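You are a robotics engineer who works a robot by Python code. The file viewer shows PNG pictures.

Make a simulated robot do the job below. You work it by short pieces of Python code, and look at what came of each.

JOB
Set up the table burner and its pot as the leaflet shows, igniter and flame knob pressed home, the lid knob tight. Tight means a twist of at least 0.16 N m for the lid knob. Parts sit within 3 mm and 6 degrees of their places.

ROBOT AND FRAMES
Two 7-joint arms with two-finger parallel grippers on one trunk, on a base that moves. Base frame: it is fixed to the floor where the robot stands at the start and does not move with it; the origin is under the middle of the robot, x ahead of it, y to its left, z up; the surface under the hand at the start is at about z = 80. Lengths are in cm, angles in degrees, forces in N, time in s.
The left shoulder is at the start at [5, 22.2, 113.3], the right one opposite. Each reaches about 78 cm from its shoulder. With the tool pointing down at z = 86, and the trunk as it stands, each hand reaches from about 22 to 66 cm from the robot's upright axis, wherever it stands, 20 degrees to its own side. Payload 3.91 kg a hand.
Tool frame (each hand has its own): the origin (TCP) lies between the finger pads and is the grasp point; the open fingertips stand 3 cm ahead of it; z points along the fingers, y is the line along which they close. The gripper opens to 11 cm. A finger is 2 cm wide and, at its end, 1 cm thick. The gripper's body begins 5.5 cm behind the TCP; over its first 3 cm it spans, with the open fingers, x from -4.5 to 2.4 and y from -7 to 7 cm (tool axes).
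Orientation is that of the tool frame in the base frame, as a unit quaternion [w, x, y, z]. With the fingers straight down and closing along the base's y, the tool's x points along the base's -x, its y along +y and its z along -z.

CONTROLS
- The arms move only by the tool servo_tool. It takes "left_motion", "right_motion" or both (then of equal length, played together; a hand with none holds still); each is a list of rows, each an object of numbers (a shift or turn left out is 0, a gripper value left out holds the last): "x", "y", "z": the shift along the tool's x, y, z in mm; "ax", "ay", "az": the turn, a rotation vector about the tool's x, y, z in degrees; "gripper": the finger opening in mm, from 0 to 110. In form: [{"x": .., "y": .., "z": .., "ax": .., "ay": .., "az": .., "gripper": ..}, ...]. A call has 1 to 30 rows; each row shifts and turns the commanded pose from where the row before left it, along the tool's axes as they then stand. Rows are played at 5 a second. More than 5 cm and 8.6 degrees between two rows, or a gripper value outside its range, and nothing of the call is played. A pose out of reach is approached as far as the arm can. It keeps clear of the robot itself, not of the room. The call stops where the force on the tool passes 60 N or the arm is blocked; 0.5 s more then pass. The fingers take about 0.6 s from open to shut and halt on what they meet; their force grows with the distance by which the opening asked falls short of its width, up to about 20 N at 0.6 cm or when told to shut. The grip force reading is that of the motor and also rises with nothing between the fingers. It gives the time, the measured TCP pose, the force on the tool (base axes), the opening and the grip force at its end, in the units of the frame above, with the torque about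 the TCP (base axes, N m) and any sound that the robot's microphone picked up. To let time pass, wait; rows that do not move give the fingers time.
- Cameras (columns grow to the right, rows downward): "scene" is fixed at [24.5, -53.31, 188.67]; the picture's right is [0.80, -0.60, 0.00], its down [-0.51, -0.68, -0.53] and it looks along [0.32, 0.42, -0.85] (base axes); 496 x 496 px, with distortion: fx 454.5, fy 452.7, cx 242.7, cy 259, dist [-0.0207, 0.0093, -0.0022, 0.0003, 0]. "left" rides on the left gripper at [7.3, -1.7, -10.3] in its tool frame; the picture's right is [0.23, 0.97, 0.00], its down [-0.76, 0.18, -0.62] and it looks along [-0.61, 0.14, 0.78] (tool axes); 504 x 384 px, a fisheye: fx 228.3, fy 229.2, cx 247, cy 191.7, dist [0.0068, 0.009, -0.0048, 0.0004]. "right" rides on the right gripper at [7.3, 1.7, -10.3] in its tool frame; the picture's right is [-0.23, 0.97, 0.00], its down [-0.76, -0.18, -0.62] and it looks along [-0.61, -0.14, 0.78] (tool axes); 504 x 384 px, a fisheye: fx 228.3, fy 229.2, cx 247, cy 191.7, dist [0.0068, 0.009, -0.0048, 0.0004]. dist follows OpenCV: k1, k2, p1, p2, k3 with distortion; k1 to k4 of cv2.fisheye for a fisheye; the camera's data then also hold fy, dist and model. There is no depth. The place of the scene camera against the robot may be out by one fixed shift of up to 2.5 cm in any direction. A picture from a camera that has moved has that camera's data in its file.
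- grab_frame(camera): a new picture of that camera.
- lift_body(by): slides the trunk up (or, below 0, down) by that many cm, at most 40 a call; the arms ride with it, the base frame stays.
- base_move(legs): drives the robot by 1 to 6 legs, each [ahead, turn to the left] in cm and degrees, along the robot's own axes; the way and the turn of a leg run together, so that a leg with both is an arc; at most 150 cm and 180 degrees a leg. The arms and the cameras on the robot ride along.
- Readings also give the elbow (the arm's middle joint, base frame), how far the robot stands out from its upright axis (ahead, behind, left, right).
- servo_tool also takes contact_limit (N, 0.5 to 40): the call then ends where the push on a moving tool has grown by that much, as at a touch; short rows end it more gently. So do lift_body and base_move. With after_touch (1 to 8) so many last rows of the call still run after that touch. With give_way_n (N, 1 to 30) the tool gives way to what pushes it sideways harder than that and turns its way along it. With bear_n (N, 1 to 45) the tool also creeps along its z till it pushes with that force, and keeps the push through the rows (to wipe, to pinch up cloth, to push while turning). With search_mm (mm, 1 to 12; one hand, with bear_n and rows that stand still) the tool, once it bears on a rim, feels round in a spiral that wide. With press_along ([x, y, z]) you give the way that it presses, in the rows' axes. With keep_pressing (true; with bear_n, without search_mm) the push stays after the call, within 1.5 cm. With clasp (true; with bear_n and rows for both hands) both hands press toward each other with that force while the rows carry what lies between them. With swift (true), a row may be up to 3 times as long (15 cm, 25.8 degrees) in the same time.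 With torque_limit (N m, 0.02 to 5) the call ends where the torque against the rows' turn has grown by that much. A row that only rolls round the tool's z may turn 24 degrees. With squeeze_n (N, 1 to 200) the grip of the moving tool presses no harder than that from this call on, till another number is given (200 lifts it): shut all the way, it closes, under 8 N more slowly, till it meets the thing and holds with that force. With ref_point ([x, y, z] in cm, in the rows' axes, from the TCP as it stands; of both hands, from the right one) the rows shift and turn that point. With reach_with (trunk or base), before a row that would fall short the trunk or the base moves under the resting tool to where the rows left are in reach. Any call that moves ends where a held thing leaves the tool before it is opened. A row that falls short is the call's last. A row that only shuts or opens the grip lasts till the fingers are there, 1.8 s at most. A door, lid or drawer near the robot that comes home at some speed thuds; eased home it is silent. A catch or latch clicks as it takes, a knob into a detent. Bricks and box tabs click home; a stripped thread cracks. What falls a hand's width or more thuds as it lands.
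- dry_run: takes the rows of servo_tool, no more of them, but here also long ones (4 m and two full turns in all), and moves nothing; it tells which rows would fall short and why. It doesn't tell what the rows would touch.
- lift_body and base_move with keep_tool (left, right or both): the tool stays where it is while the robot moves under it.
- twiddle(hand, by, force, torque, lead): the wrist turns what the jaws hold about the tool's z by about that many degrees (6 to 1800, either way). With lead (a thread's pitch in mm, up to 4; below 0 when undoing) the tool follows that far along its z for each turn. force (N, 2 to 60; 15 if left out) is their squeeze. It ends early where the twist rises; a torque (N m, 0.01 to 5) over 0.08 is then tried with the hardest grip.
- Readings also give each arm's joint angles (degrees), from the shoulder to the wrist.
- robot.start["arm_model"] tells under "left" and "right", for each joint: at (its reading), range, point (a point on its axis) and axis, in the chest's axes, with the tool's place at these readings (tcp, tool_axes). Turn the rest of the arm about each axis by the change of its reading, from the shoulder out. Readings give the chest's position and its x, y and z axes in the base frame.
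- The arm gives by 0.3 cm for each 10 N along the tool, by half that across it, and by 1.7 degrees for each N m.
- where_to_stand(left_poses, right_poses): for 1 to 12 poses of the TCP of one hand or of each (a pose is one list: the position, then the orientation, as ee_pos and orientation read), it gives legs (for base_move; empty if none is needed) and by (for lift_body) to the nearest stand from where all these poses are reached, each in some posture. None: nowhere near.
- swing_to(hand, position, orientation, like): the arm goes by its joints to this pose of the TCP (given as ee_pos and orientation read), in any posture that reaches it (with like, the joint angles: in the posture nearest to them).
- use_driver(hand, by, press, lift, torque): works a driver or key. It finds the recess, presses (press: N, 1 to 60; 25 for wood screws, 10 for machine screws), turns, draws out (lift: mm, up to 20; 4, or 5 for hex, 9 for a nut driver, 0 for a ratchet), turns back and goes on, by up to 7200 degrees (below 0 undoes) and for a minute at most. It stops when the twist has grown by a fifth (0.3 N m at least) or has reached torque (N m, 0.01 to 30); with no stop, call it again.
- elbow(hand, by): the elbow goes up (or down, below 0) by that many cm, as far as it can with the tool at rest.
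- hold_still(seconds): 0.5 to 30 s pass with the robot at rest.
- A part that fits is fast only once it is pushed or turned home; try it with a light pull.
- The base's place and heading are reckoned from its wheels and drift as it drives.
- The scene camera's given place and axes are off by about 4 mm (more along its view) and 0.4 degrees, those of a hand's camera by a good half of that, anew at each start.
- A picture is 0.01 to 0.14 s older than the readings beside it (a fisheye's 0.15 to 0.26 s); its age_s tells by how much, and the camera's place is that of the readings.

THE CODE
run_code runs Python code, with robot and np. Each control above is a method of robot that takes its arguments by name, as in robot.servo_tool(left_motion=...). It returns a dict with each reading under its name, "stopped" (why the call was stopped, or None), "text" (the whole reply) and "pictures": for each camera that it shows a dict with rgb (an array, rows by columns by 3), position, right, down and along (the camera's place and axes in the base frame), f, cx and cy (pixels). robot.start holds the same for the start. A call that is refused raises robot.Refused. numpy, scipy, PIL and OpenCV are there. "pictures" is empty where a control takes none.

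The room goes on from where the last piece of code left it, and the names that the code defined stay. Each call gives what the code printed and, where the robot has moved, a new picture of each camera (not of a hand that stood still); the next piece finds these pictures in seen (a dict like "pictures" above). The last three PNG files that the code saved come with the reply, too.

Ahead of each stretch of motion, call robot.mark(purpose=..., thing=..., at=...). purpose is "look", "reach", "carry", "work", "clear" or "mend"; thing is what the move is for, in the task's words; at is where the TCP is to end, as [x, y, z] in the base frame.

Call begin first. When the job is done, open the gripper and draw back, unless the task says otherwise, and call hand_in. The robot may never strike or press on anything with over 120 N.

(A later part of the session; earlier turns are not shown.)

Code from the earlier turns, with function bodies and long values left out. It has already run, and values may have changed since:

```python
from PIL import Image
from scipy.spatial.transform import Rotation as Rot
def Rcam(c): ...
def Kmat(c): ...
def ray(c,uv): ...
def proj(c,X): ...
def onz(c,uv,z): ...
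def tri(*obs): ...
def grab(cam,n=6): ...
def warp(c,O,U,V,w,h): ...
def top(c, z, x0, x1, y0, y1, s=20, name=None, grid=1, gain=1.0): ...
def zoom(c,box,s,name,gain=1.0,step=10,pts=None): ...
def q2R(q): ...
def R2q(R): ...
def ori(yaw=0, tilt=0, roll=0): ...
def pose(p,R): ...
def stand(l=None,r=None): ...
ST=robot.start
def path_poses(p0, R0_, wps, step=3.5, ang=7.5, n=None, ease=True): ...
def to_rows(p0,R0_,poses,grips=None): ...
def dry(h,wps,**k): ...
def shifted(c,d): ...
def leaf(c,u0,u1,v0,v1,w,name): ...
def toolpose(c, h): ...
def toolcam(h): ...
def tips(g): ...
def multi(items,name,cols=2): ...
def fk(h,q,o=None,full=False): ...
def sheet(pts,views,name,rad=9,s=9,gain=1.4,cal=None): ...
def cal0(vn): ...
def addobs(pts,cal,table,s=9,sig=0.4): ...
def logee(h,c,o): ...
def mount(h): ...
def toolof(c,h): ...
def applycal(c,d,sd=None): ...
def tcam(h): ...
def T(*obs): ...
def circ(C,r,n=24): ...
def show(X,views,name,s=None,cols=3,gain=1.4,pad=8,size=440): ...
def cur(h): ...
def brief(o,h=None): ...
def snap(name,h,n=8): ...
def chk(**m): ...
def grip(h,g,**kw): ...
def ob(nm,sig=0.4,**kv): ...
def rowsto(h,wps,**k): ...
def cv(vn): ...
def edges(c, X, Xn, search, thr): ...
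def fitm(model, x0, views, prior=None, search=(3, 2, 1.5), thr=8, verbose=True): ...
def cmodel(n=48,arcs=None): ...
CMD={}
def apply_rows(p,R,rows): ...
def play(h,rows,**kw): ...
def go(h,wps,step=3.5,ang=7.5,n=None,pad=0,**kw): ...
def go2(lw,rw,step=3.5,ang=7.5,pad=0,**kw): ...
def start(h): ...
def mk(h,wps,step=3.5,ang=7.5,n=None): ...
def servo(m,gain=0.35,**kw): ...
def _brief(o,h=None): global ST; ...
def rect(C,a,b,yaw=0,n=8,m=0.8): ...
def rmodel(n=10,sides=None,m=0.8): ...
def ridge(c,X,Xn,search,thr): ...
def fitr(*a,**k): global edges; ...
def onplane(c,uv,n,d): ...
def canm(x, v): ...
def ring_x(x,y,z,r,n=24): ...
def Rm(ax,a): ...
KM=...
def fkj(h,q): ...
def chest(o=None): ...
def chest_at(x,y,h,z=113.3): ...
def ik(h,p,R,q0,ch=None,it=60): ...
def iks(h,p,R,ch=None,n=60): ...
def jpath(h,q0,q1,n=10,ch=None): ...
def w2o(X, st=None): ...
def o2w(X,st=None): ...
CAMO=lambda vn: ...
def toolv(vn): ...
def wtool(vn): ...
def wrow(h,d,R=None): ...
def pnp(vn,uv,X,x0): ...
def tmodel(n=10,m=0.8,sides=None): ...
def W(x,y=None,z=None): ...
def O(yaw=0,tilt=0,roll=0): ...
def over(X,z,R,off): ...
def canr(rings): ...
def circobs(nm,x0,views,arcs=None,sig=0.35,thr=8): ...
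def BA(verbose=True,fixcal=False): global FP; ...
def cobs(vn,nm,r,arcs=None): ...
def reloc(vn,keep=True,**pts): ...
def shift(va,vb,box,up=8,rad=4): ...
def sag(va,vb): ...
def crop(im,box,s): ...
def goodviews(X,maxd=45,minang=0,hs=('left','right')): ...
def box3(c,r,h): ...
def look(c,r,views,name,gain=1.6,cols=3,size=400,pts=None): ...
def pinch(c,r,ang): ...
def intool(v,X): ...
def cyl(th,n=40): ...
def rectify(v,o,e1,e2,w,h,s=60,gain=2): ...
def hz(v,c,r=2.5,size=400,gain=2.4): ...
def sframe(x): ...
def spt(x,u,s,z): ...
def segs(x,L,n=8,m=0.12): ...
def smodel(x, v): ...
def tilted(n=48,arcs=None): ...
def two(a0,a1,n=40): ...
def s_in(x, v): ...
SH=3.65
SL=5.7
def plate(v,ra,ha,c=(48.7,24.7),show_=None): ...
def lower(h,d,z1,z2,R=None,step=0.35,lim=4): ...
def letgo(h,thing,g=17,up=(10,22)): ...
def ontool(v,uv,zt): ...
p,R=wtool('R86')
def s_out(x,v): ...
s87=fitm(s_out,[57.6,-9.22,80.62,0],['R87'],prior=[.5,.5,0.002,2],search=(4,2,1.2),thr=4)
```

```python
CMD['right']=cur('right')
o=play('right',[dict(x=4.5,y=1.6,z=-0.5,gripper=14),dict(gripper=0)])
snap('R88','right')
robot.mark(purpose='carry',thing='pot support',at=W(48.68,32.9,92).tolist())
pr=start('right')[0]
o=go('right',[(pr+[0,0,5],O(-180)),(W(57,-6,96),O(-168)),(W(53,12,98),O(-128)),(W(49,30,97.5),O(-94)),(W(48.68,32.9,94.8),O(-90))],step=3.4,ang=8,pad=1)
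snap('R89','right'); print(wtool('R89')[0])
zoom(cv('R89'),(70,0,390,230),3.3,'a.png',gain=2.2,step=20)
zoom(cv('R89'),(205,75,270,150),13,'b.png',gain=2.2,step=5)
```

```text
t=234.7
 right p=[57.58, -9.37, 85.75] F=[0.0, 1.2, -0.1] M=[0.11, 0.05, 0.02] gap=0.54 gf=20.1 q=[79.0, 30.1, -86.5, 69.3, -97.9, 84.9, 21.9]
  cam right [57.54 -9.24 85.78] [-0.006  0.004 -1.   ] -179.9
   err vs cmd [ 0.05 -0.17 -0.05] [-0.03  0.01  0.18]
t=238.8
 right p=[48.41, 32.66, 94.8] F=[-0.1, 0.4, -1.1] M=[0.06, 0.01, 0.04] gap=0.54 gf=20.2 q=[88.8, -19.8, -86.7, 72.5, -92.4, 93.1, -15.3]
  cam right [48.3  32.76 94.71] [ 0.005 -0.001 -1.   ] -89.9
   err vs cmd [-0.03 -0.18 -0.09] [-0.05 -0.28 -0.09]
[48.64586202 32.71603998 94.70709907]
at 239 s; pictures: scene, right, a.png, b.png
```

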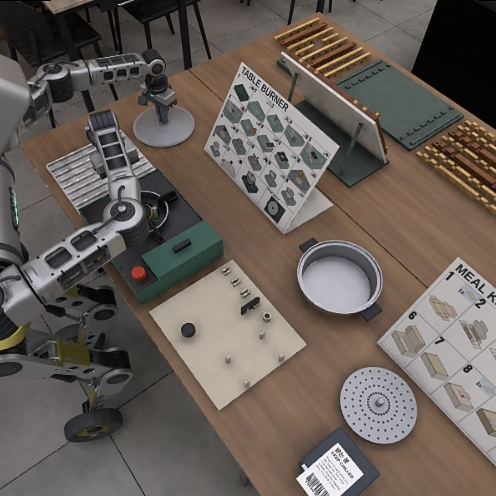

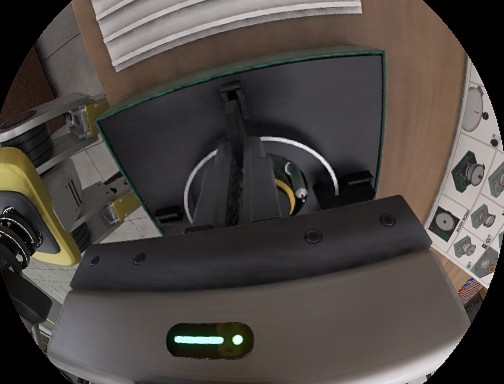

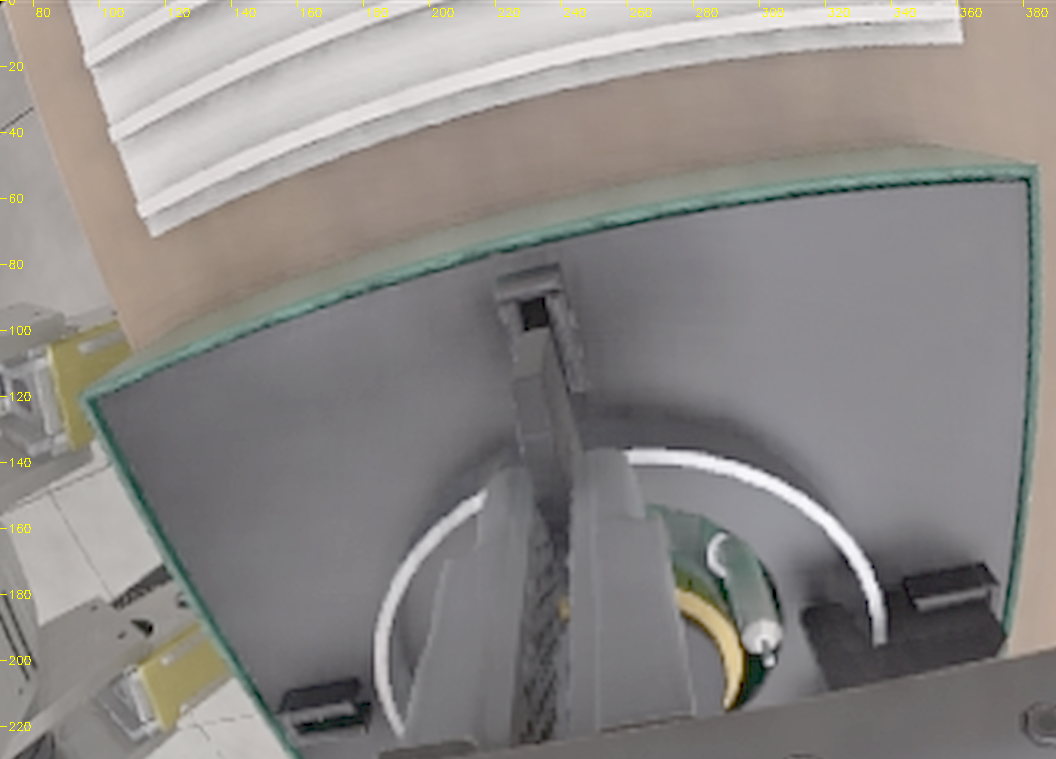

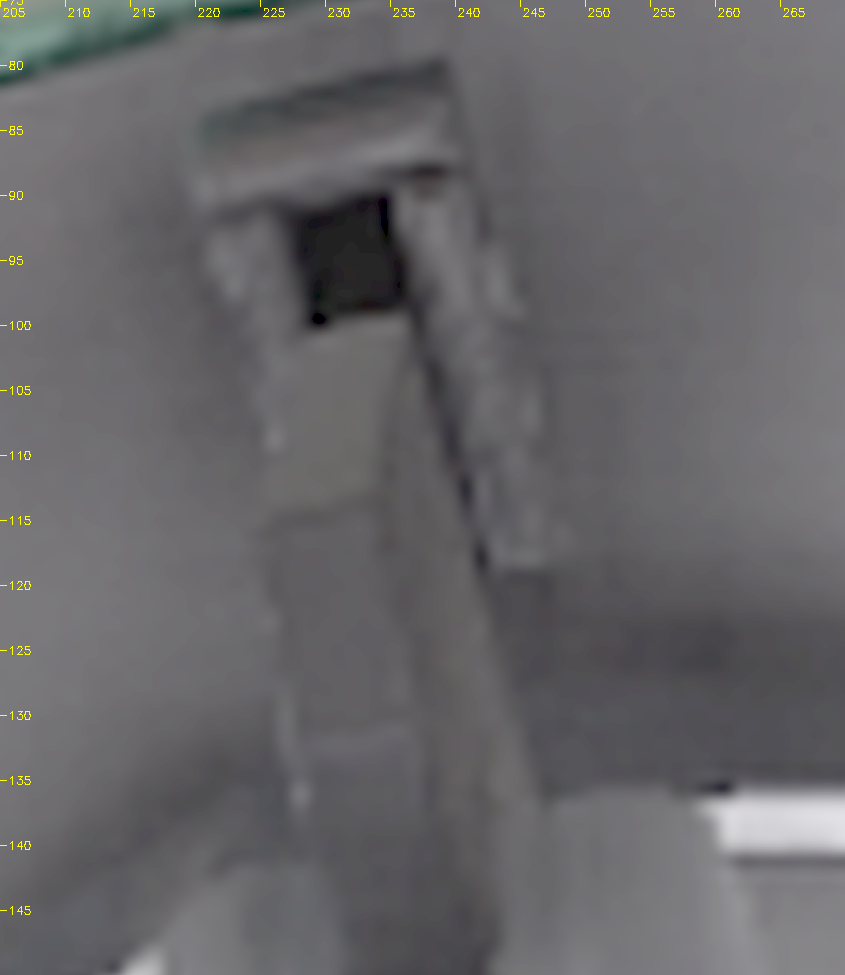

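```python
p,R=wtool('R89')
def two2(arcs,n=20):
    def m(x,v):
        a=np.radians(np.concatenate([np.linspace(*q,n) for q in arcs])); f=lambda a:np.vstack([x[:3]+np.c_[r*np.cos(a),r*np.sin(a),0*a] for r in (x[3],x[4])])
        return f(a),f(a+0.01)
    return m
t89=fitm(two2([(10,72),(112,180)]),[48.75,24.7,88.8,7.11,7.47],['R89'],prior=[1,1,0.05,0.001,0.001],search=(2.5,1.5,1))
f0,f1=ontool('R89',(228,101),5.18),ontool('R89',(236.3,99.3),5.18); print('foot',f0.round(2),f1.round(2),(p+R.apply((f0+f1)/2)).round(2))
print('chamfer',ontool('R89',(225.3,115.5),2.33).round(2),ontool('R89',(234.5,113.5),2.33).round(2))
for uv in ((219.6,91),(240.5,86.5),(227,91.2),(235,90),(242.3,119),(247,118.5)): print(uv,onz(cv('R89'),uv,87.93).round(2))
for uv in ((220.5,84),(239.3,79.7)): print(uv,onz(cv('R89'),uv,86.73).round(2))
```

```text
[48.7  24.88 88.76  7.11  7.47] {'R89': (80, 0.14)}
foot [ 2.95 -0.26  5.18] [2.93 0.31 5.18] [48.7  35.65 89.52]
chamfer [ 2.88 -0.23  2.33] [2.88 0.3  2.33]
(219.6, 91) [47.8  36.16 87.93]
(240.5, 86.5) [49.36 36.11 87.93]
(227, 91.2) [48.32 36.01 87.93]
(235, 90) [48.91 35.95 87.93]
(242.3, 119) [48.89 33.59 87.93]
(247, 118.5) [49.25 33.55 87.93]
(220.5, 84) [47.83 36.45 86.73]
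(239.3, 79.7) [49.32 36.43 86.73]
at 239 s; pictures: none, as the robot has not moved
```

```python
o=lower('right',(-0.10,0.14),94.0,91.5,R=O(-90))
snap('R90','right'); p,R=wtool('R90'); print(p, (p+R.apply([2.9,0,5.18])).round(2))
zoom(cv('R90'),(195,70,285,160),10,'b.png',gain=2.4,step=5)
```

```text
t=241.4
 right p=[48.26, 32.64, 92.1] F=[-0.4, 0.5, 1.8] M=[-0.03, 0.0, -0.01] gap=0.54 gf=20.1 q=[86.2, -19.9, -89.6, 72.2, -94.2, 90.6, -15.3]
 | stopped in row 11 (right hand): the force on the tool changed by as much as was asked; the commanded pose now lies on the row's line, as far along as the tool got
  cam right [48.38 32.79 91.96] [ 0.006 -0.002 -1.   ] -89.9
[48.72575599 32.74771737 91.96312979] [48.77 35.64 86.78]
at 241 s; pictures: scene, right, b.png
```

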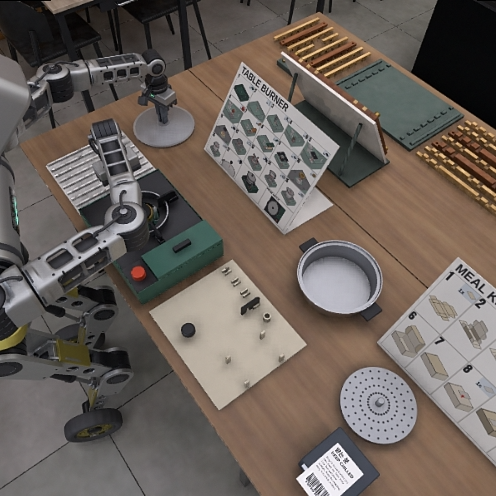

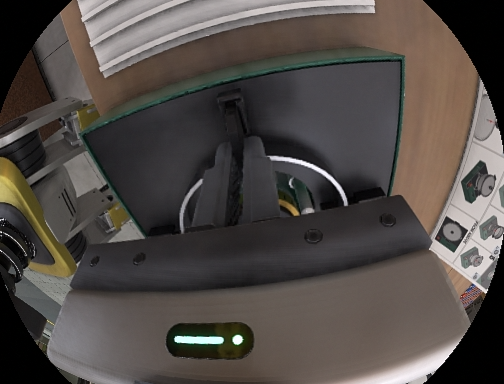

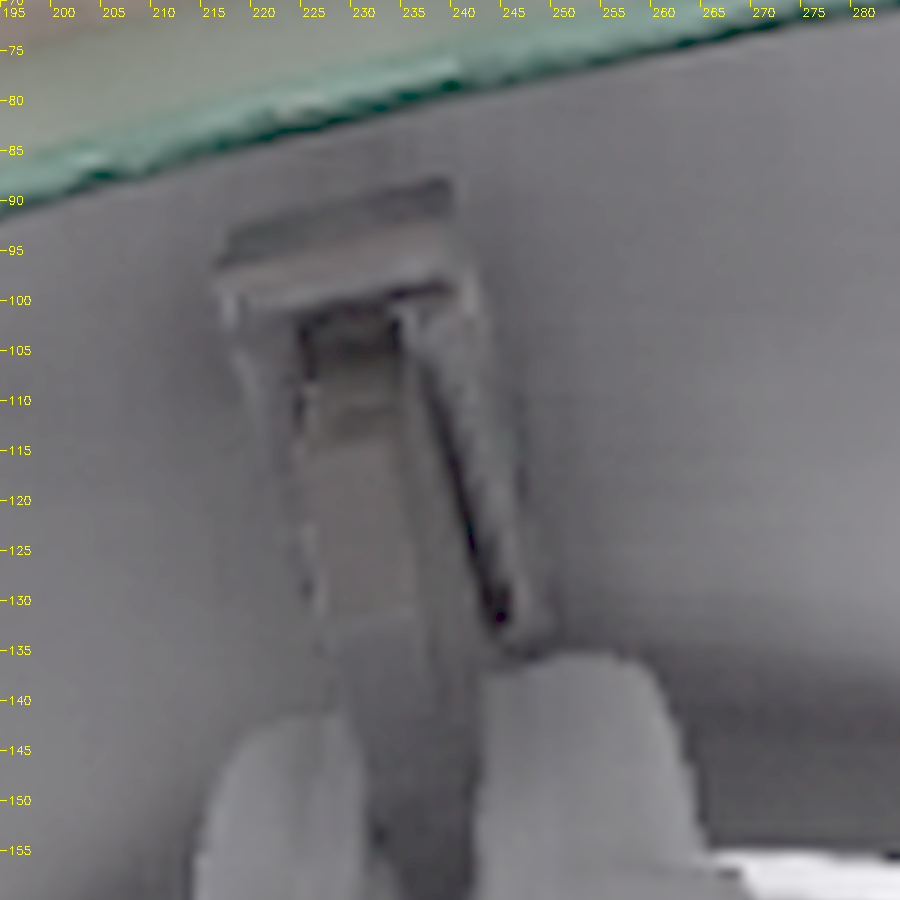

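```python
o=letgo('right','pot support')
robot.mark(purpose='reach',thing='pot support',at=W(57.7,-13.45,85.9).tolist())
o=go('right',[(W(49.5,29,97),O(-95)),(W(56.8,-9.5,95),O(-171),20),(W(57.8,-13.5,90.5),O(-180),20),(W(57.8,-13.5,85.9),O(-180),20)],step=3.5,ang=8,pad=1)
snap('R91','right'); snap('S91','scene'); print(wtool('R91')[0])
s91=fitm(s_out,[57.65,-13.35,80.62,0],['R91'],prior=[.5,.5,0.002,2],search=(4,2,1.2),thr=4); print(intool('R91',s91))
zoom(cv('R91'),(190,70,300,230),6,'a.png',gain=2,pts=proj(cv('R91'),s_out(s91,'')[0]))
zoom(cv('S91'),(100,175,200,260),10,'b.png',gain=2.2)
```

```text
t=243.3
 right p=[48.23, 32.87, 95.32] F=[-0.5, -0.1, 0.8] M=[0.03, -0.01, -0.02] gap=1.74 gf=0.1 q=[89.6, -20.4, -86.4, 71.7, -91.8, 93.5, -15.4]
  cam right [48.39 33.07 95.26] [ 0.005 -0.003 -1.   ] -89.8
   err vs cmd [0.03 0.27 0.05] [-0.09  0.08  0.1 ]
t=247.4
 right p=[57.73, -13.45, 85.75] F=[-0.8, 0.0, -0.3] M=[-0.02, 0.0, 0.0] gap=2.07 gf=0.1 q=[79.4, 31.8, -86.9, 63.7, -96.9, 84.3, 14.4]
  cam right [ 57.89 -13.38  85.66] [-0.007 -0.003 -1.   ] -179.6
   err vs cmd [ 0.25  0.04 -0.24] [-0.16  0.42  0.12]
[ 58.04906034 -13.45953591  85.65899726]
[ 57.71 -13.33  80.62   0.9 ] {'R91': (38, 0.35)}
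[-0.30273491 -0.14181006  5.04097283]
at 247 s; pictures: scene, right, a.png, b.png
```

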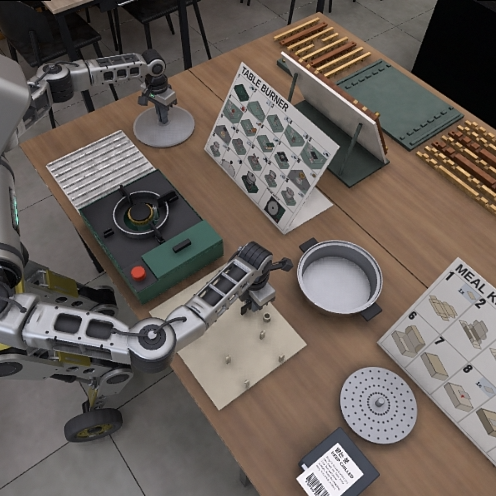

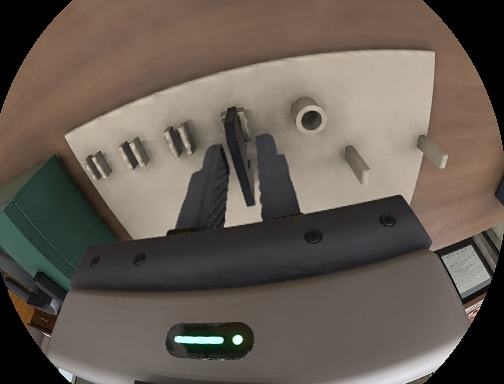

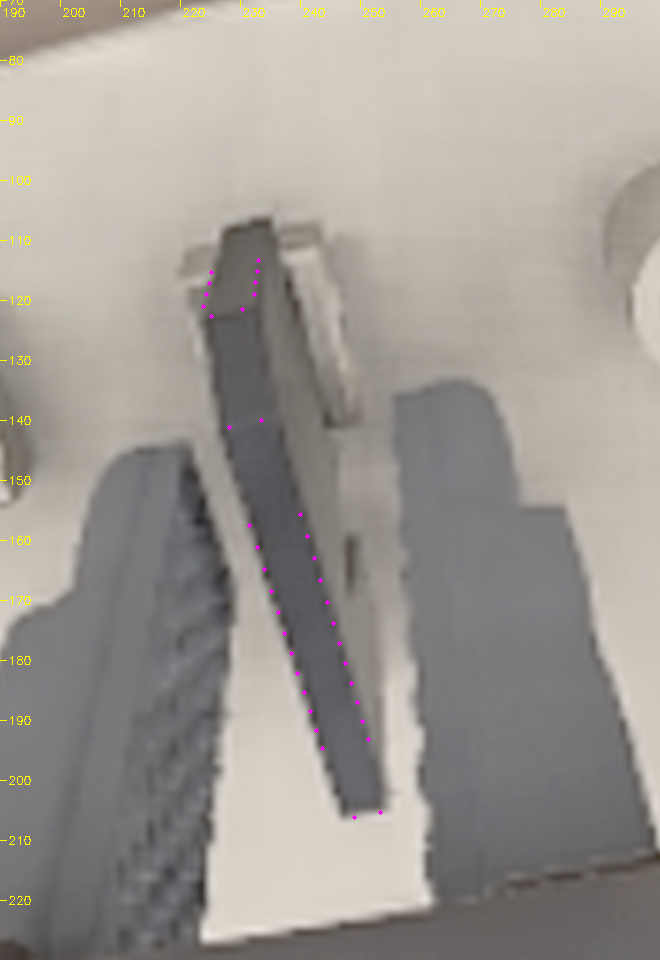

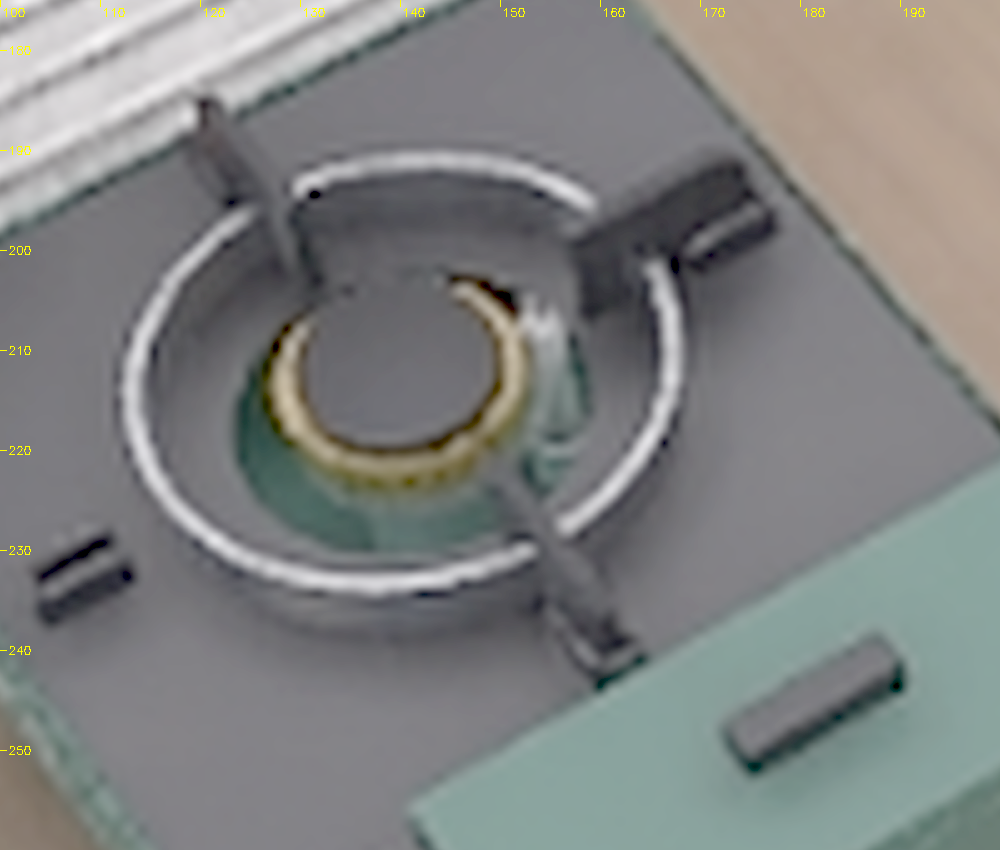

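```python
CMD['right']=cur('right')
o=play('right',[dict(x=-3.0,y=-1.3,z=-1.5,gripper=14),dict(gripper=0)])
snap('R92','right')
robot.mark(purpose='carry',thing='pot support',at=W(40.55,24.7,92).tolist())
pr=start('right')[0]
o=go('right',[(pr+[0,0,4.5],O(-180)),(W(55.5,-9,96),O(-155)),(W(48,7,98),O(-85)),(W(41.3,22.5,97.2),O(-12)),(W(40.55,24.7,94.8),O(0))],step=3.6,ang=8.3,pad=1)
snap('R93','right'); print(wtool('R93')[0])
zoom(cv('R93'),(70,0,390,230),3.3,'a.png',gain=2.2,step=20)
zoom(cv('R93'),(205,75,270,150),13,'b.png',gain=2.2,step=5)
```

```text
t=248.4
 right p=[57.5, -13.37, 85.98] F=[0.3, -0.4, 0.2] M=[-0.01, -0.01, 0.0] gap=0.56 gf=20.6 q=[79.6, 32.4, -86.8, 65.1, -96.9, 84.6, 15.2]
  cam right [ 57.61 -13.16  85.97] [-0.01  -0.001 -1.   ] -179.7
   err vs cmd [0.02 0.09 0.15] [ 0.11  0.18 -0.04]
t=254.0
 right p=[39.96, 24.63, 94.94] F=[0.1, 0.1, -1.1] M=[0.0, -0.02, 0.02] gap=0.57 gf=19.8 q=[87.3, -1.2, -85.6, 107.1, -91.5, 94.9, -89.6]
  cam right [39.88 24.64 94.99] [ 0.005  0.003 -1.   ] 0.6
   err vs cmd [-0.36 -0.07  0.19] [ 0.15 -0.26  0.35]
[40.19329642 24.63227596 94.98935701]
at 254 s; pictures: scene, right, a.png, b.png
```

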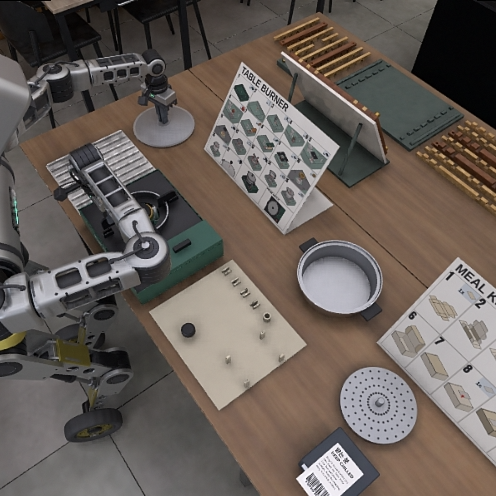

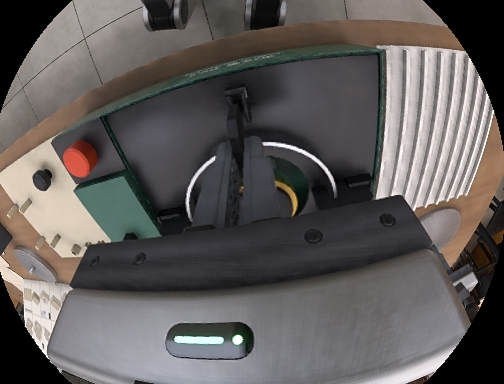

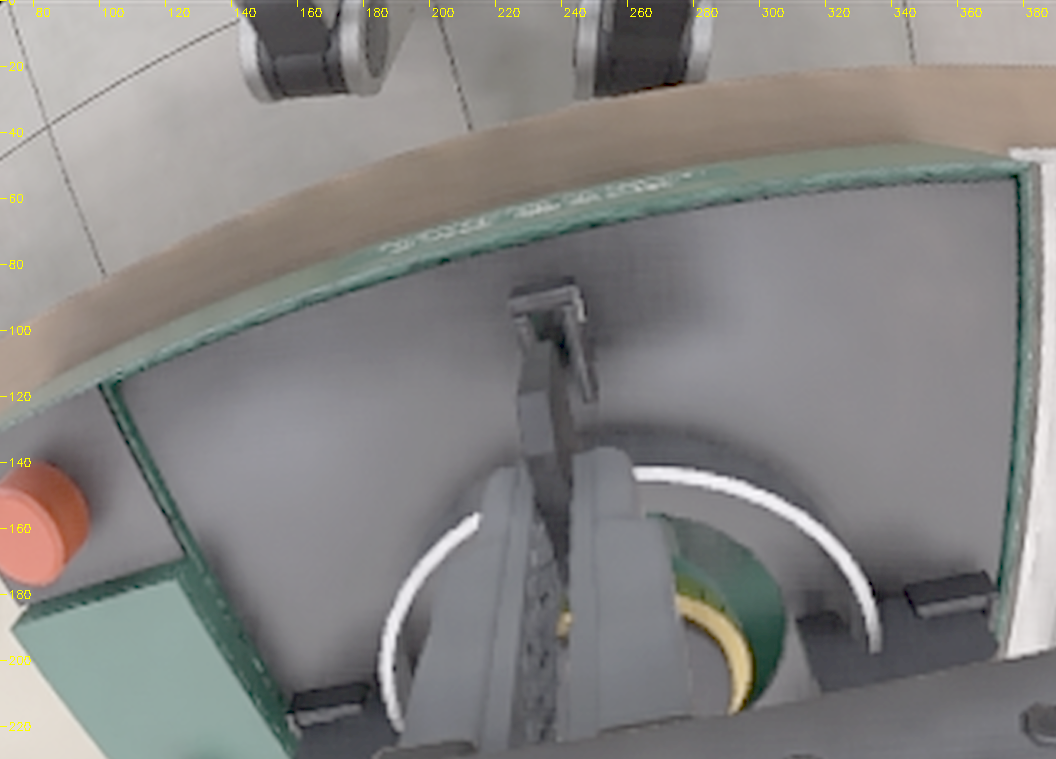

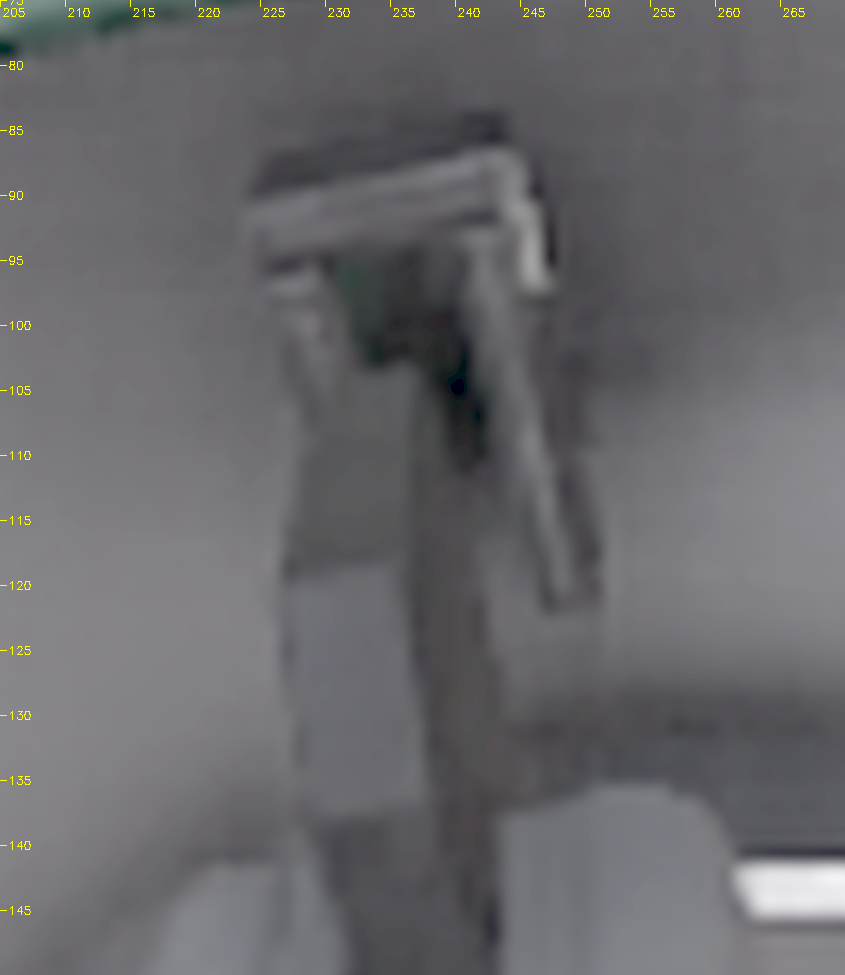

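```python
p,R=wtool('R93')
t93=fitm(two2([(100,162),(202,270)]),[48.75,24.7,88.8,7.11,7.47],['R93'],prior=[1,1,0.05,0.001,0.001],search=(2.5,1.5,1))
for zb in (5.1,5.25):
    f0,f1=ontool('R93',(229.7,104.3),zb),ontool('R93',(237.8,102.8),zb); print('foot',f0.round(2),f1.round(2),(p+R.apply((f0+f1)/2)).round(2))
    print('chamfer',ontool('R93',(226.5,119.7),zb-2.85).round(2),ontool('R93',(236,118),zb-2.85).round(2))
    print('top',ontool('R93',(228,138.3),zb-3.65).round(2),ontool('R93',(238,136.7),zb-3.65).round(2))
print('prev top',ontool('R89',(227,133),1.53).round(2),ontool('R89',(237,131),1.53).round(2))
for uv in ((223.8,91),(244.8,86.3),(230.3,95),(239.5,93.3),(246.5,122.3),(251.5,121.5)): print(uv,onz(cv('R93'),uv,87.93).round(2))
for uv in ((225.5,87),(244,83.3)): print(uv,onz(cv('R93'),uv,86.73).round(2))
a=zoom(cv('R92'),(205,85,270,160),8,None,gain=2.2,step=5); b=zoom(cv('R93'),(205,85,270,160),8,None,gain=2.2,step=5)
Image.fromarray(np.hstack([a,b])).save('a.png')
```

```text
[48.59 24.65 88.83  7.11  7.47] {'R93': (79, 0.11)}
foot [ 2.72 -0.2   5.1 ] [2.69 0.36 5.1 ] [37.51 24.71 89.88]
chamfer [ 2.66 -0.21  2.25] [2.63 0.33 2.25]
top [ 1.86 -0.29  1.45] [1.83 0.27 1.45]
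foot [ 2.68 -0.22  5.25] [2.65 0.34 5.25] [37.55 24.69 89.73]
chamfer [ 2.61 -0.24  2.4 ] [2.58 0.31 2.4 ]
top [ 1.8  -0.31  1.6 ] [1.76 0.25 1.6 ]
prev top [ 2.15 -0.27  1.53] [2.13 0.29 1.53]
(223.8, 91) [36.91 24.01 87.93]
(244.8, 86.3) [36.92 25.6  87.93]
(230.3, 95) [37.33 24.4  87.93]
(239.5, 93.3) [37.36 25.1  87.93]
(246.5, 122.3) [39.78 25.09 87.93]
(251.5, 121.5) [39.8  25.48 87.93]
(225.5, 87) [36.87 24.05 86.73]
(244, 83.3) [36.92 25.53 86.73]
at 254 s; pictures: a.png
```

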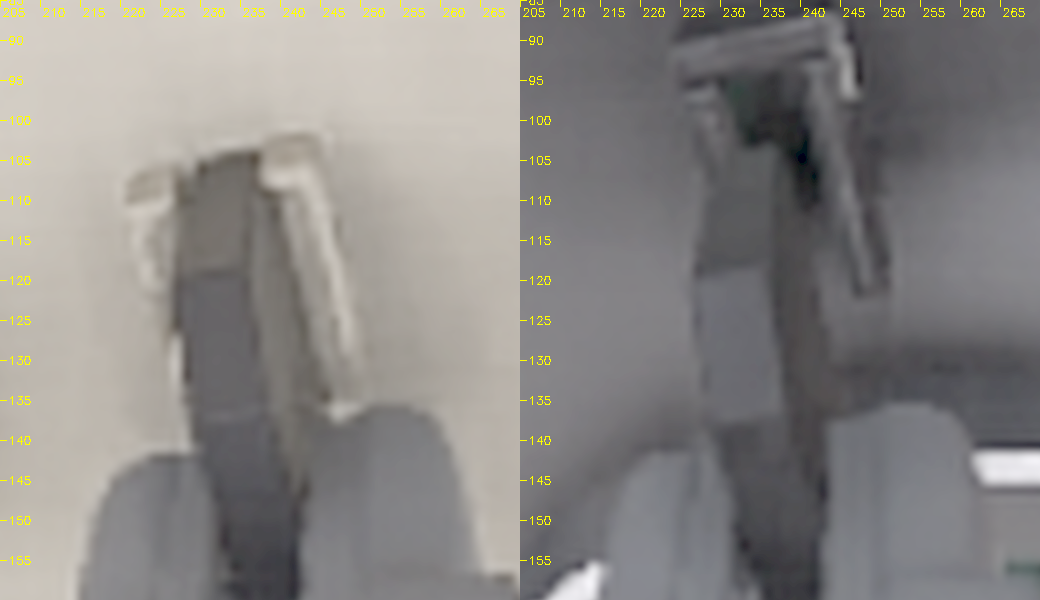

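```python
o=lower('right',(0.02,0.08),94.0,91.5,R=O(0.1))
snap('R94','right'); p,R=wtool('R94'); print(p, (p+R.apply([2.67,0,5.22])).round(2))
zoom(cv('R94'),(195,70,285,160),10,'b.png',gain=2.4,step=5)
```

```text
t=256.7
 right p=[40.02, 24.51, 92.08] F=[0.2, 0.0, 0.3] M=[0.01, -0.03, -0.01] gap=0.57 gf=19.7 q=[84.7, -0.9, -89.2, 107.1, -95.1, 92.3, -89.8]
 | stopped in row 11 (right hand): the force on the tool changed by as much as was asked; the commanded pose now lies on the row's line, as far along as the tool got
  cam right [40.06 24.57 92.08] [ 0.005  0.002 -1.   ] 0.4
[40.37720429 24.5606659  92.07661289] [37.74 24.56 86.84]
at 257 s; pictures: scene, right, b.png
```

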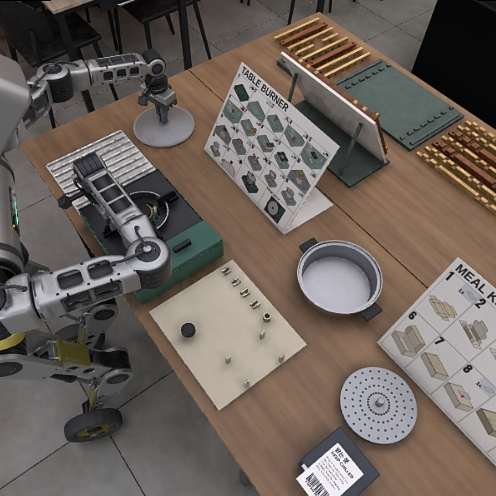

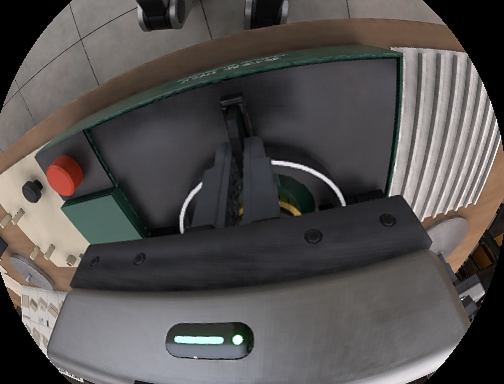

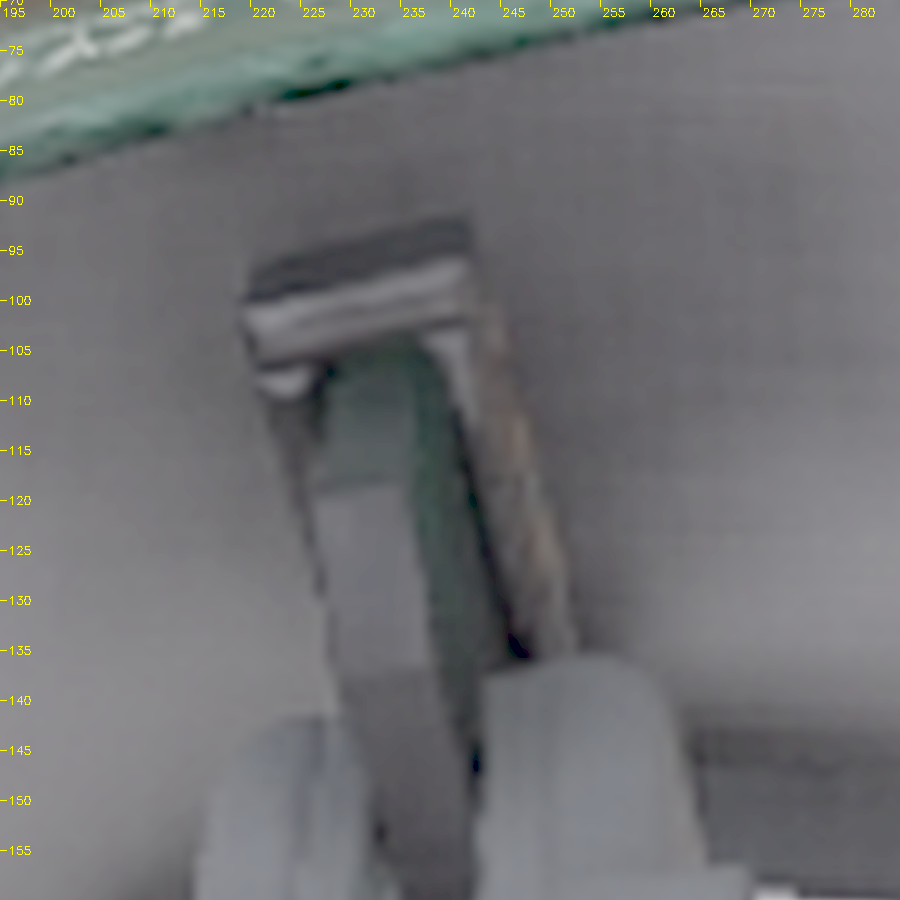

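```python
o=letgo('right','pot support',up=(10,25,25))
snap('S95','scene',16)
for r in goodviews([81,-19.5,86],50): print(r)
print()
for r in goodviews([66,-52,82],50): print(r)
zoom(cv('S95'),(285,228,395,332),9.5,'a.png',gain=1.3)
zoom(cv('S95'),(330,358,428,452),10,'b.png',gain=1.0)
```

```text
t=258.2
 right p=[40.08, 24.65, 97.96] F=[-0.3, -0.4, 0.3] M=[-0.01, 0.02, 0.0] gap=1.75 gf=0.0 q=[90.4, -1.6, -82.1, 106.4, -87.8, 97.3, -89.5]
  cam right [40.09 24.72 98.08] [ 0.007  0.003 -1.   ] 0.4
   err vs cmd [ 0.06  0.16 -0.04] [ 0.1  -0.11 -0.06]

('R2', np.float64(47.2), 32, 113, [74.0, 208.0])
('R3', np.float64(44.2), 30, 111, [69.0, 217.0])
at 258 s; pictures: scene, right, a.png, b.png
```

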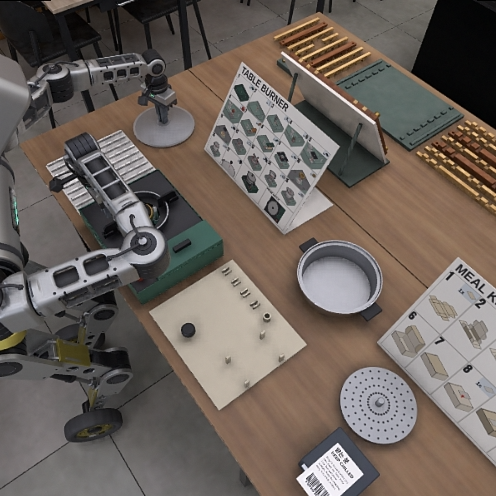

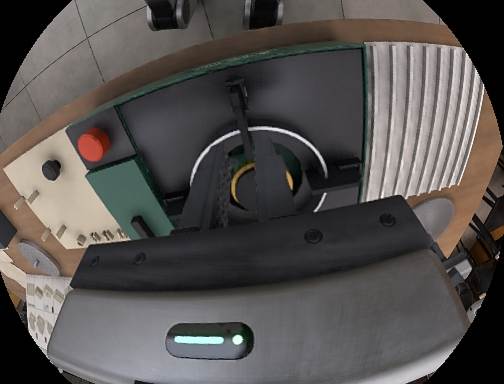

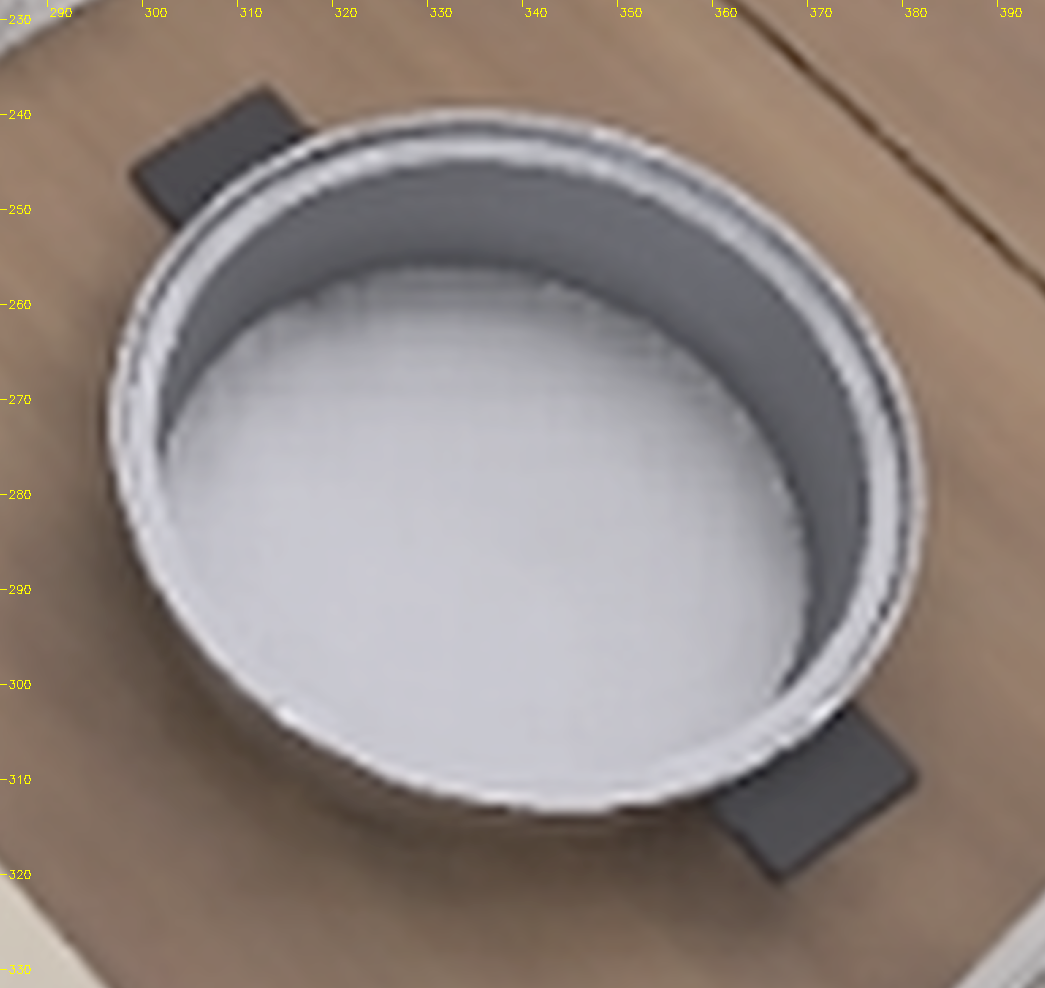

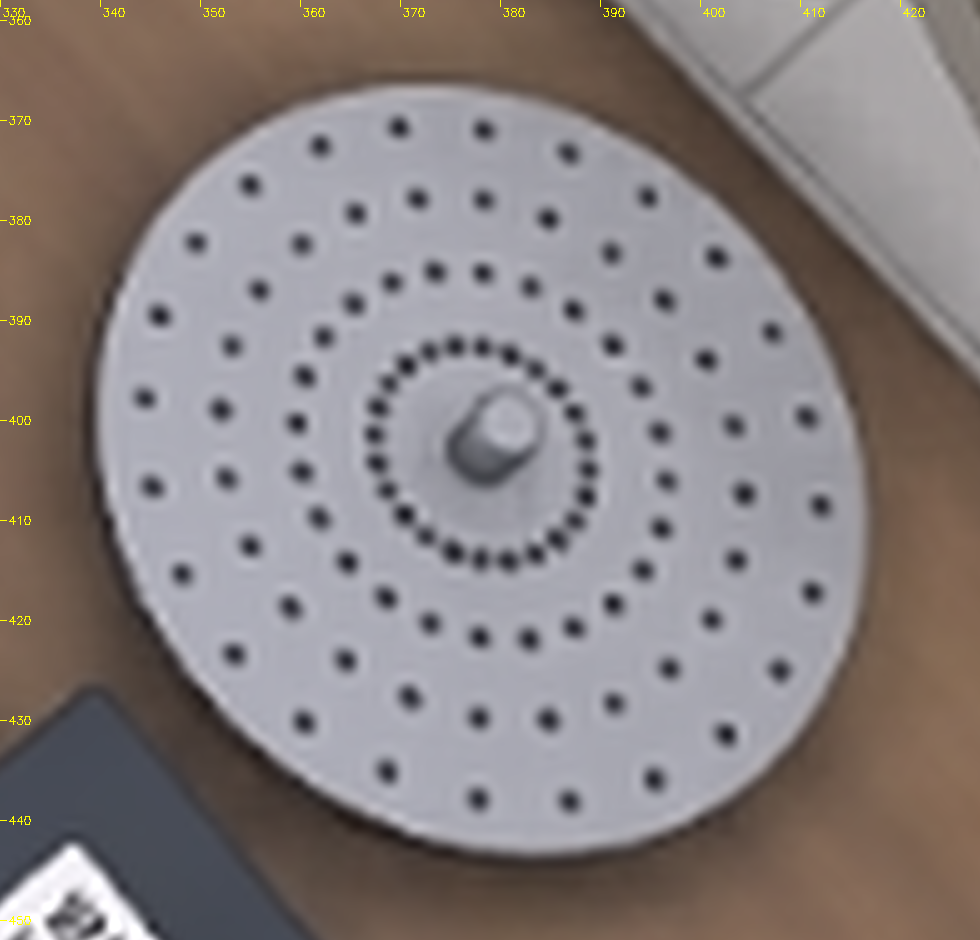

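```python
c=cv('S95')
def fitpts(uvs,z,v='S95'):
    X=np.array([onz(cv(v),u,z) for u in uvs])[:,:2]; A_=np.c_[2*X,np.ones(len(X))]; s=np.linalg.lstsq(A_,(X**2).sum(1),rcond=None)[0]; return np.r_[s[:2],z,np.sqrt(s[2]+s[:2]@s[:2])]
fl0=fitpts([(303,273),(315,260.5),(332,255.8),(350,260),(364,272),(370,288),(368.5,298)],80.35); print(fl0)
fl=fitm(cmodel(arcs={'S95':(-45,125)}),fl0,['S95'],prior=[1,1,0.001,1],search=(2,1.2))
for z in (86,87,88,89):
    le=fitm(cmodel(arcs={'S95':(-60,135)}),fitpts([(302,270),(312,251.5),(334,244.8),(360,252.5),(376.3,281),(371,297)],z),['S95'],prior=[1,1,0.001,1],search=(1.5,1))
for z in (87,88,89):
    ri=fitm(cmodel(),fitpts([(296.3,272),(309,248),(335,239.3),(365,249),(382.3,281),(373,303),(345,313.7),(312,302.7)],z),['S95'],prior=[1,1,0.001,1],search=(1.5,1))
for z in (81,82,83):
    stm=fitm(cmodel(),fitpts([(339.7,400),(352,373),(373,366.5),(402,378),(416.7,408),(406,435),(383,443.3),(352,429)],z),['S95'],prior=[1,1,0.001,1],search=(1.5,1))
for v in ('R76','R72','R64','R2','R81','R85','L64','R1','R0','L1','R46','R93'):
    w=cv(v); print(v,proj(w,np.array([[81,-19.5,88],[66,-52,82]])).round())
```

```text
[ 80.15245417 -21.5628062   80.35         9.18138984]
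[ 80.08 -21.59  80.35   9.15] {'S95': (48, 0.08)}
[ 79.75 -21.8   86.     9.62] {'S95': (48, 0.08)}
[ 79.21 -22.11  87.     9.53] {'S95': (48, 0.08)}
[ 78.68 -22.42  88.     9.43] {'S95': (48, 0.08)}
[ 78.14 -22.73  89.     9.34] {'S95': (48, 0.08)}
[ 79.58 -21.92  87.    10.88] {'S95': (48, 0.11)}
[ 79.04 -22.23  88.    10.77] {'S95': (48, 0.11)}
[ 78.5  -22.54  89.    10.66] {'S95': (48, 0.11)}
[ 66.35 -50.71  81.     8.8 ] {'S95': (48, 0.08)}
[ 65.96 -50.74  82.     8.72] {'S95': (48, 0.08)}
[ 65.58 -50.76  83.     8.64] {'S95': (48, 0.08)}
R76 [[161. 320.]
 [ 15. 242.]]
R72 [[285. 330.]
 [ 81. 265.]]
R64 [[254. 294.]
 [102. 245.]]
R2 [[265. 271.]
 [ 74. 208.]]
R81 [[ 76. 291.]
 [ -4. 235.]]
R85 [[433. 272.]
 [345. 318.]]
L64 [[ -5. 236.]
 [-63. 155.]]
R1 [[192. 282.]
 [ 94. 260.]]
R0 [[197. 283.]
 [ 83. 239.]]
L1 [[ 82. 240.]
 [ 18. 198.]]
R46 [[  76. -157.]
 [ 457.  -56.]]
R93 [[118. 319.]
 [ 30. 268.]]
at 258 s; pictures: none, as the robot has not moved
```

```python
for z in (84.5,85.0):
    Hh=np.array([onz(c,u,z) for u in ((298.7,246.5),(313,237),(381.5,309.7),(367,321))]); a=(Hh[0]+Hh[1])/2; b=(Hh[2]+Hh[3])/2
    print(Hh.round(2),((a+b)/2).round(2),np.degrees(np.arctan2(*(a-b)[1::-1])).round(1),np.linalg.norm(a-b).round(2))
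print(KM['right'][3])
kn=fitm(cmodel(),[41,-10.5,83.3,1.35],['R13','R17','R64'],prior=[1,1,1,1],search=(5,3,1.5),thr=3)
show(cmodel(24)(kn,'')[0],['R13','R17','R64'],'a.png',size=400,gain=2.2,pad=18)
```

```text
[[ 78.14  -8.08  84.5 ]
 [ 83.32  -8.03  84.5 ]
 [ 82.39 -34.92  84.5 ]
 [ 77.3  -34.95  84.5 ]] [ 80.29 -21.49  84.5 ] 88.1 26.89
[[ 77.88  -8.3   85.  ]
 [ 83.04  -8.25  85.  ]
 [ 82.11 -35.01  85.  ]
 [ 77.04 -35.04  85.  ]] [ 80.02 -21.65  85.  ] 88.1 26.76
[[ -66.  170.]
 [ -23.  147.]
 [-147.  147.]
 [   2.  144.]
 [-164.  164.]
 [-115.  115.]
 [-172.  172.]]
[41.13 -9.9  82.93  1.59] {'R13': (35, 0.62), 'R17': (38, 0.69), 'R64': (42, 0.38)}
at 258 s; pictures: a.png
```

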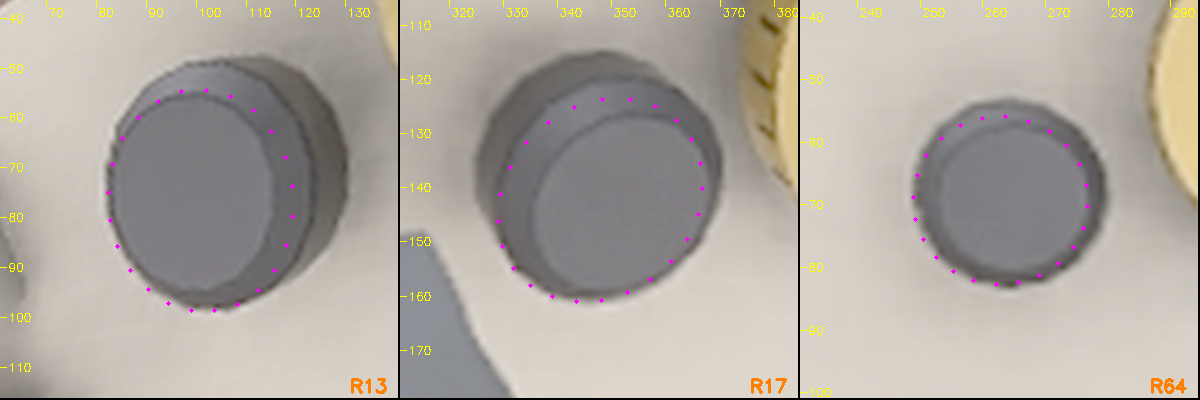

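```python
PC=np.array([80.08,-21.6]); BC=np.array([48.65,24.73]); SC=np.array([66.0,-50.74]); KC=np.array([41.1,-9.8])
def potgrip(c,phi,zb,tl=18):
    e=np.array([np.cos(np.radians(phi)),np.sin(np.radians(phi)),0]); R=ori(phi+90-360,0,tl)
    n=np.cos(np.radians(tl))*e-np.array([0,0,np.sin(np.radians(tl))])
    tip=np.r_[c,zb]+9.55*e+[0,0,0.9]          # pad edge of the outer finger
    return tip-0.68*n-3.07*R.apply([0,0,1]),R
def rel(p,R,b):
    # pose as seen from base b, re-expressed for the present base
    x,y,h=ST['robot x, y, heading']; Q=Rot.from_euler('z',h-b[2],degrees=True)
    return Q.apply(np.array(p)-[b[0],b[1],0])+[x,y,0],Q*R
def pl7(p,R): return [float(v) for v in p]+[float(v) for v in R2q(R)]
def test(b,phi=220):
    print('base',b)
    Rr={'potpick':potgrip(PC,phi,80),'potup':potgrip(PC,phi,93),'potplace':potgrip(BC,phi+2,90.4),'potover':potgrip(BC,phi+2,94),'steam':(np.r_[SC,85.5],ori(-45)),'steamup':(np.r_[SC,101],ori(-45)),'steampl':(np.r_[BC,96],ori(-10)),'knob':(np.r_[KC,84.5],ori(-60)),'screw':(np.r_[BC,101.5],ori(-10))}
    Ll={'lid':(np.r_[BC,101],ori(20)),'knob':(np.r_[KC,84.5],ori(-30)),'knobup':(np.r_[KC,100],ori(-30)),'lidhold':(np.r_[BC+[-3,7],100],ori(20))}
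    for h,D,q0 in (('right',Rr,[83,20,-88,80,-95,88,-90]),('left',Ll,[83,40,-88,110,88,-88,90])):
        for k,(p,R) in D.items():
            q,e,el=ik(h,p,R,q0,chest_at(*b)); o=robot.where_to_stand(**{h+'_poses':[pl7(*rel(p,R,b))]})
            print('  ',h,k,q.round(),round(e,1),'| legs',o['legs'],o['by'])
test((12,2,7))
```

```text
base (12, 2, 7)
   right potpick [  72.   53.  -82.   67.  -90.   63. -112.] 0.0 | legs [[0.0, 15.0]] 0.0
   right potup [  85.   56.  -79.   71.  -89.   79. -108.] 0.0 | legs [[0.0, 15.0]] 0.0
   right potplace [  85.   -3.  -88.  108. -111.   89.  -15.] 0.0 | legs [] 0.0
   right potover [  90.   -3.  -85.  107. -106.   91.  -15.] 0.0 | legs [] 0.0
   right steam [  77.   59.  -87.   39.  -87.   80. -149.] 0.0 | legs [[0.0, -45.0], [10.61, 0.0], [0.0, 45.0]] 0.0
   right steamup [  96.   61.  -83.   41.  -98.  100. -148.] 0.0 | legs [[0.0, -45.0], [10.61, 0.0], [0.0, 45.0]] 0.0
   right steampl [ 90. -21. -86.  59. -93.  94. -83.] 0.0 | legs [[0.0, -90.0], [-7.5, 0.0], [0.0, 90.0]] 0.0
   right knob [  72.   50.  -96.  136. -112.   85.  -25.] 0.0 | legs [] 0.0
   right screw [ 96. -21. -82.  57. -89.  98. -84.] 0.0 | legs [[0.0, -90.0], [-15.0, 0.0], [0.0, 90.0]] 0.0
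   left lid [ 94.  49. -82. 115.  97. -99.  79.] 0.0 | legs [] 0.0
   left knob [ 77. -14. -99.  88.  78. -84.  67.] 0.0 | legs [[0.0, -90.0], [7.5, 0.0], [0.0, 90.0]] 10.0
   left knobup [ 94. -15. -82.  91.  94. -97.  69.] 0.0 | legs [[0.0, -45.0], [10.61, 0.0], [0.0, 45.0]] -10.0
   left lidhold [ 93.  64. -82. 120.  97. -99.  70.] 0.0 | legs [] 0.0
at 258 s; pictures: scene
```

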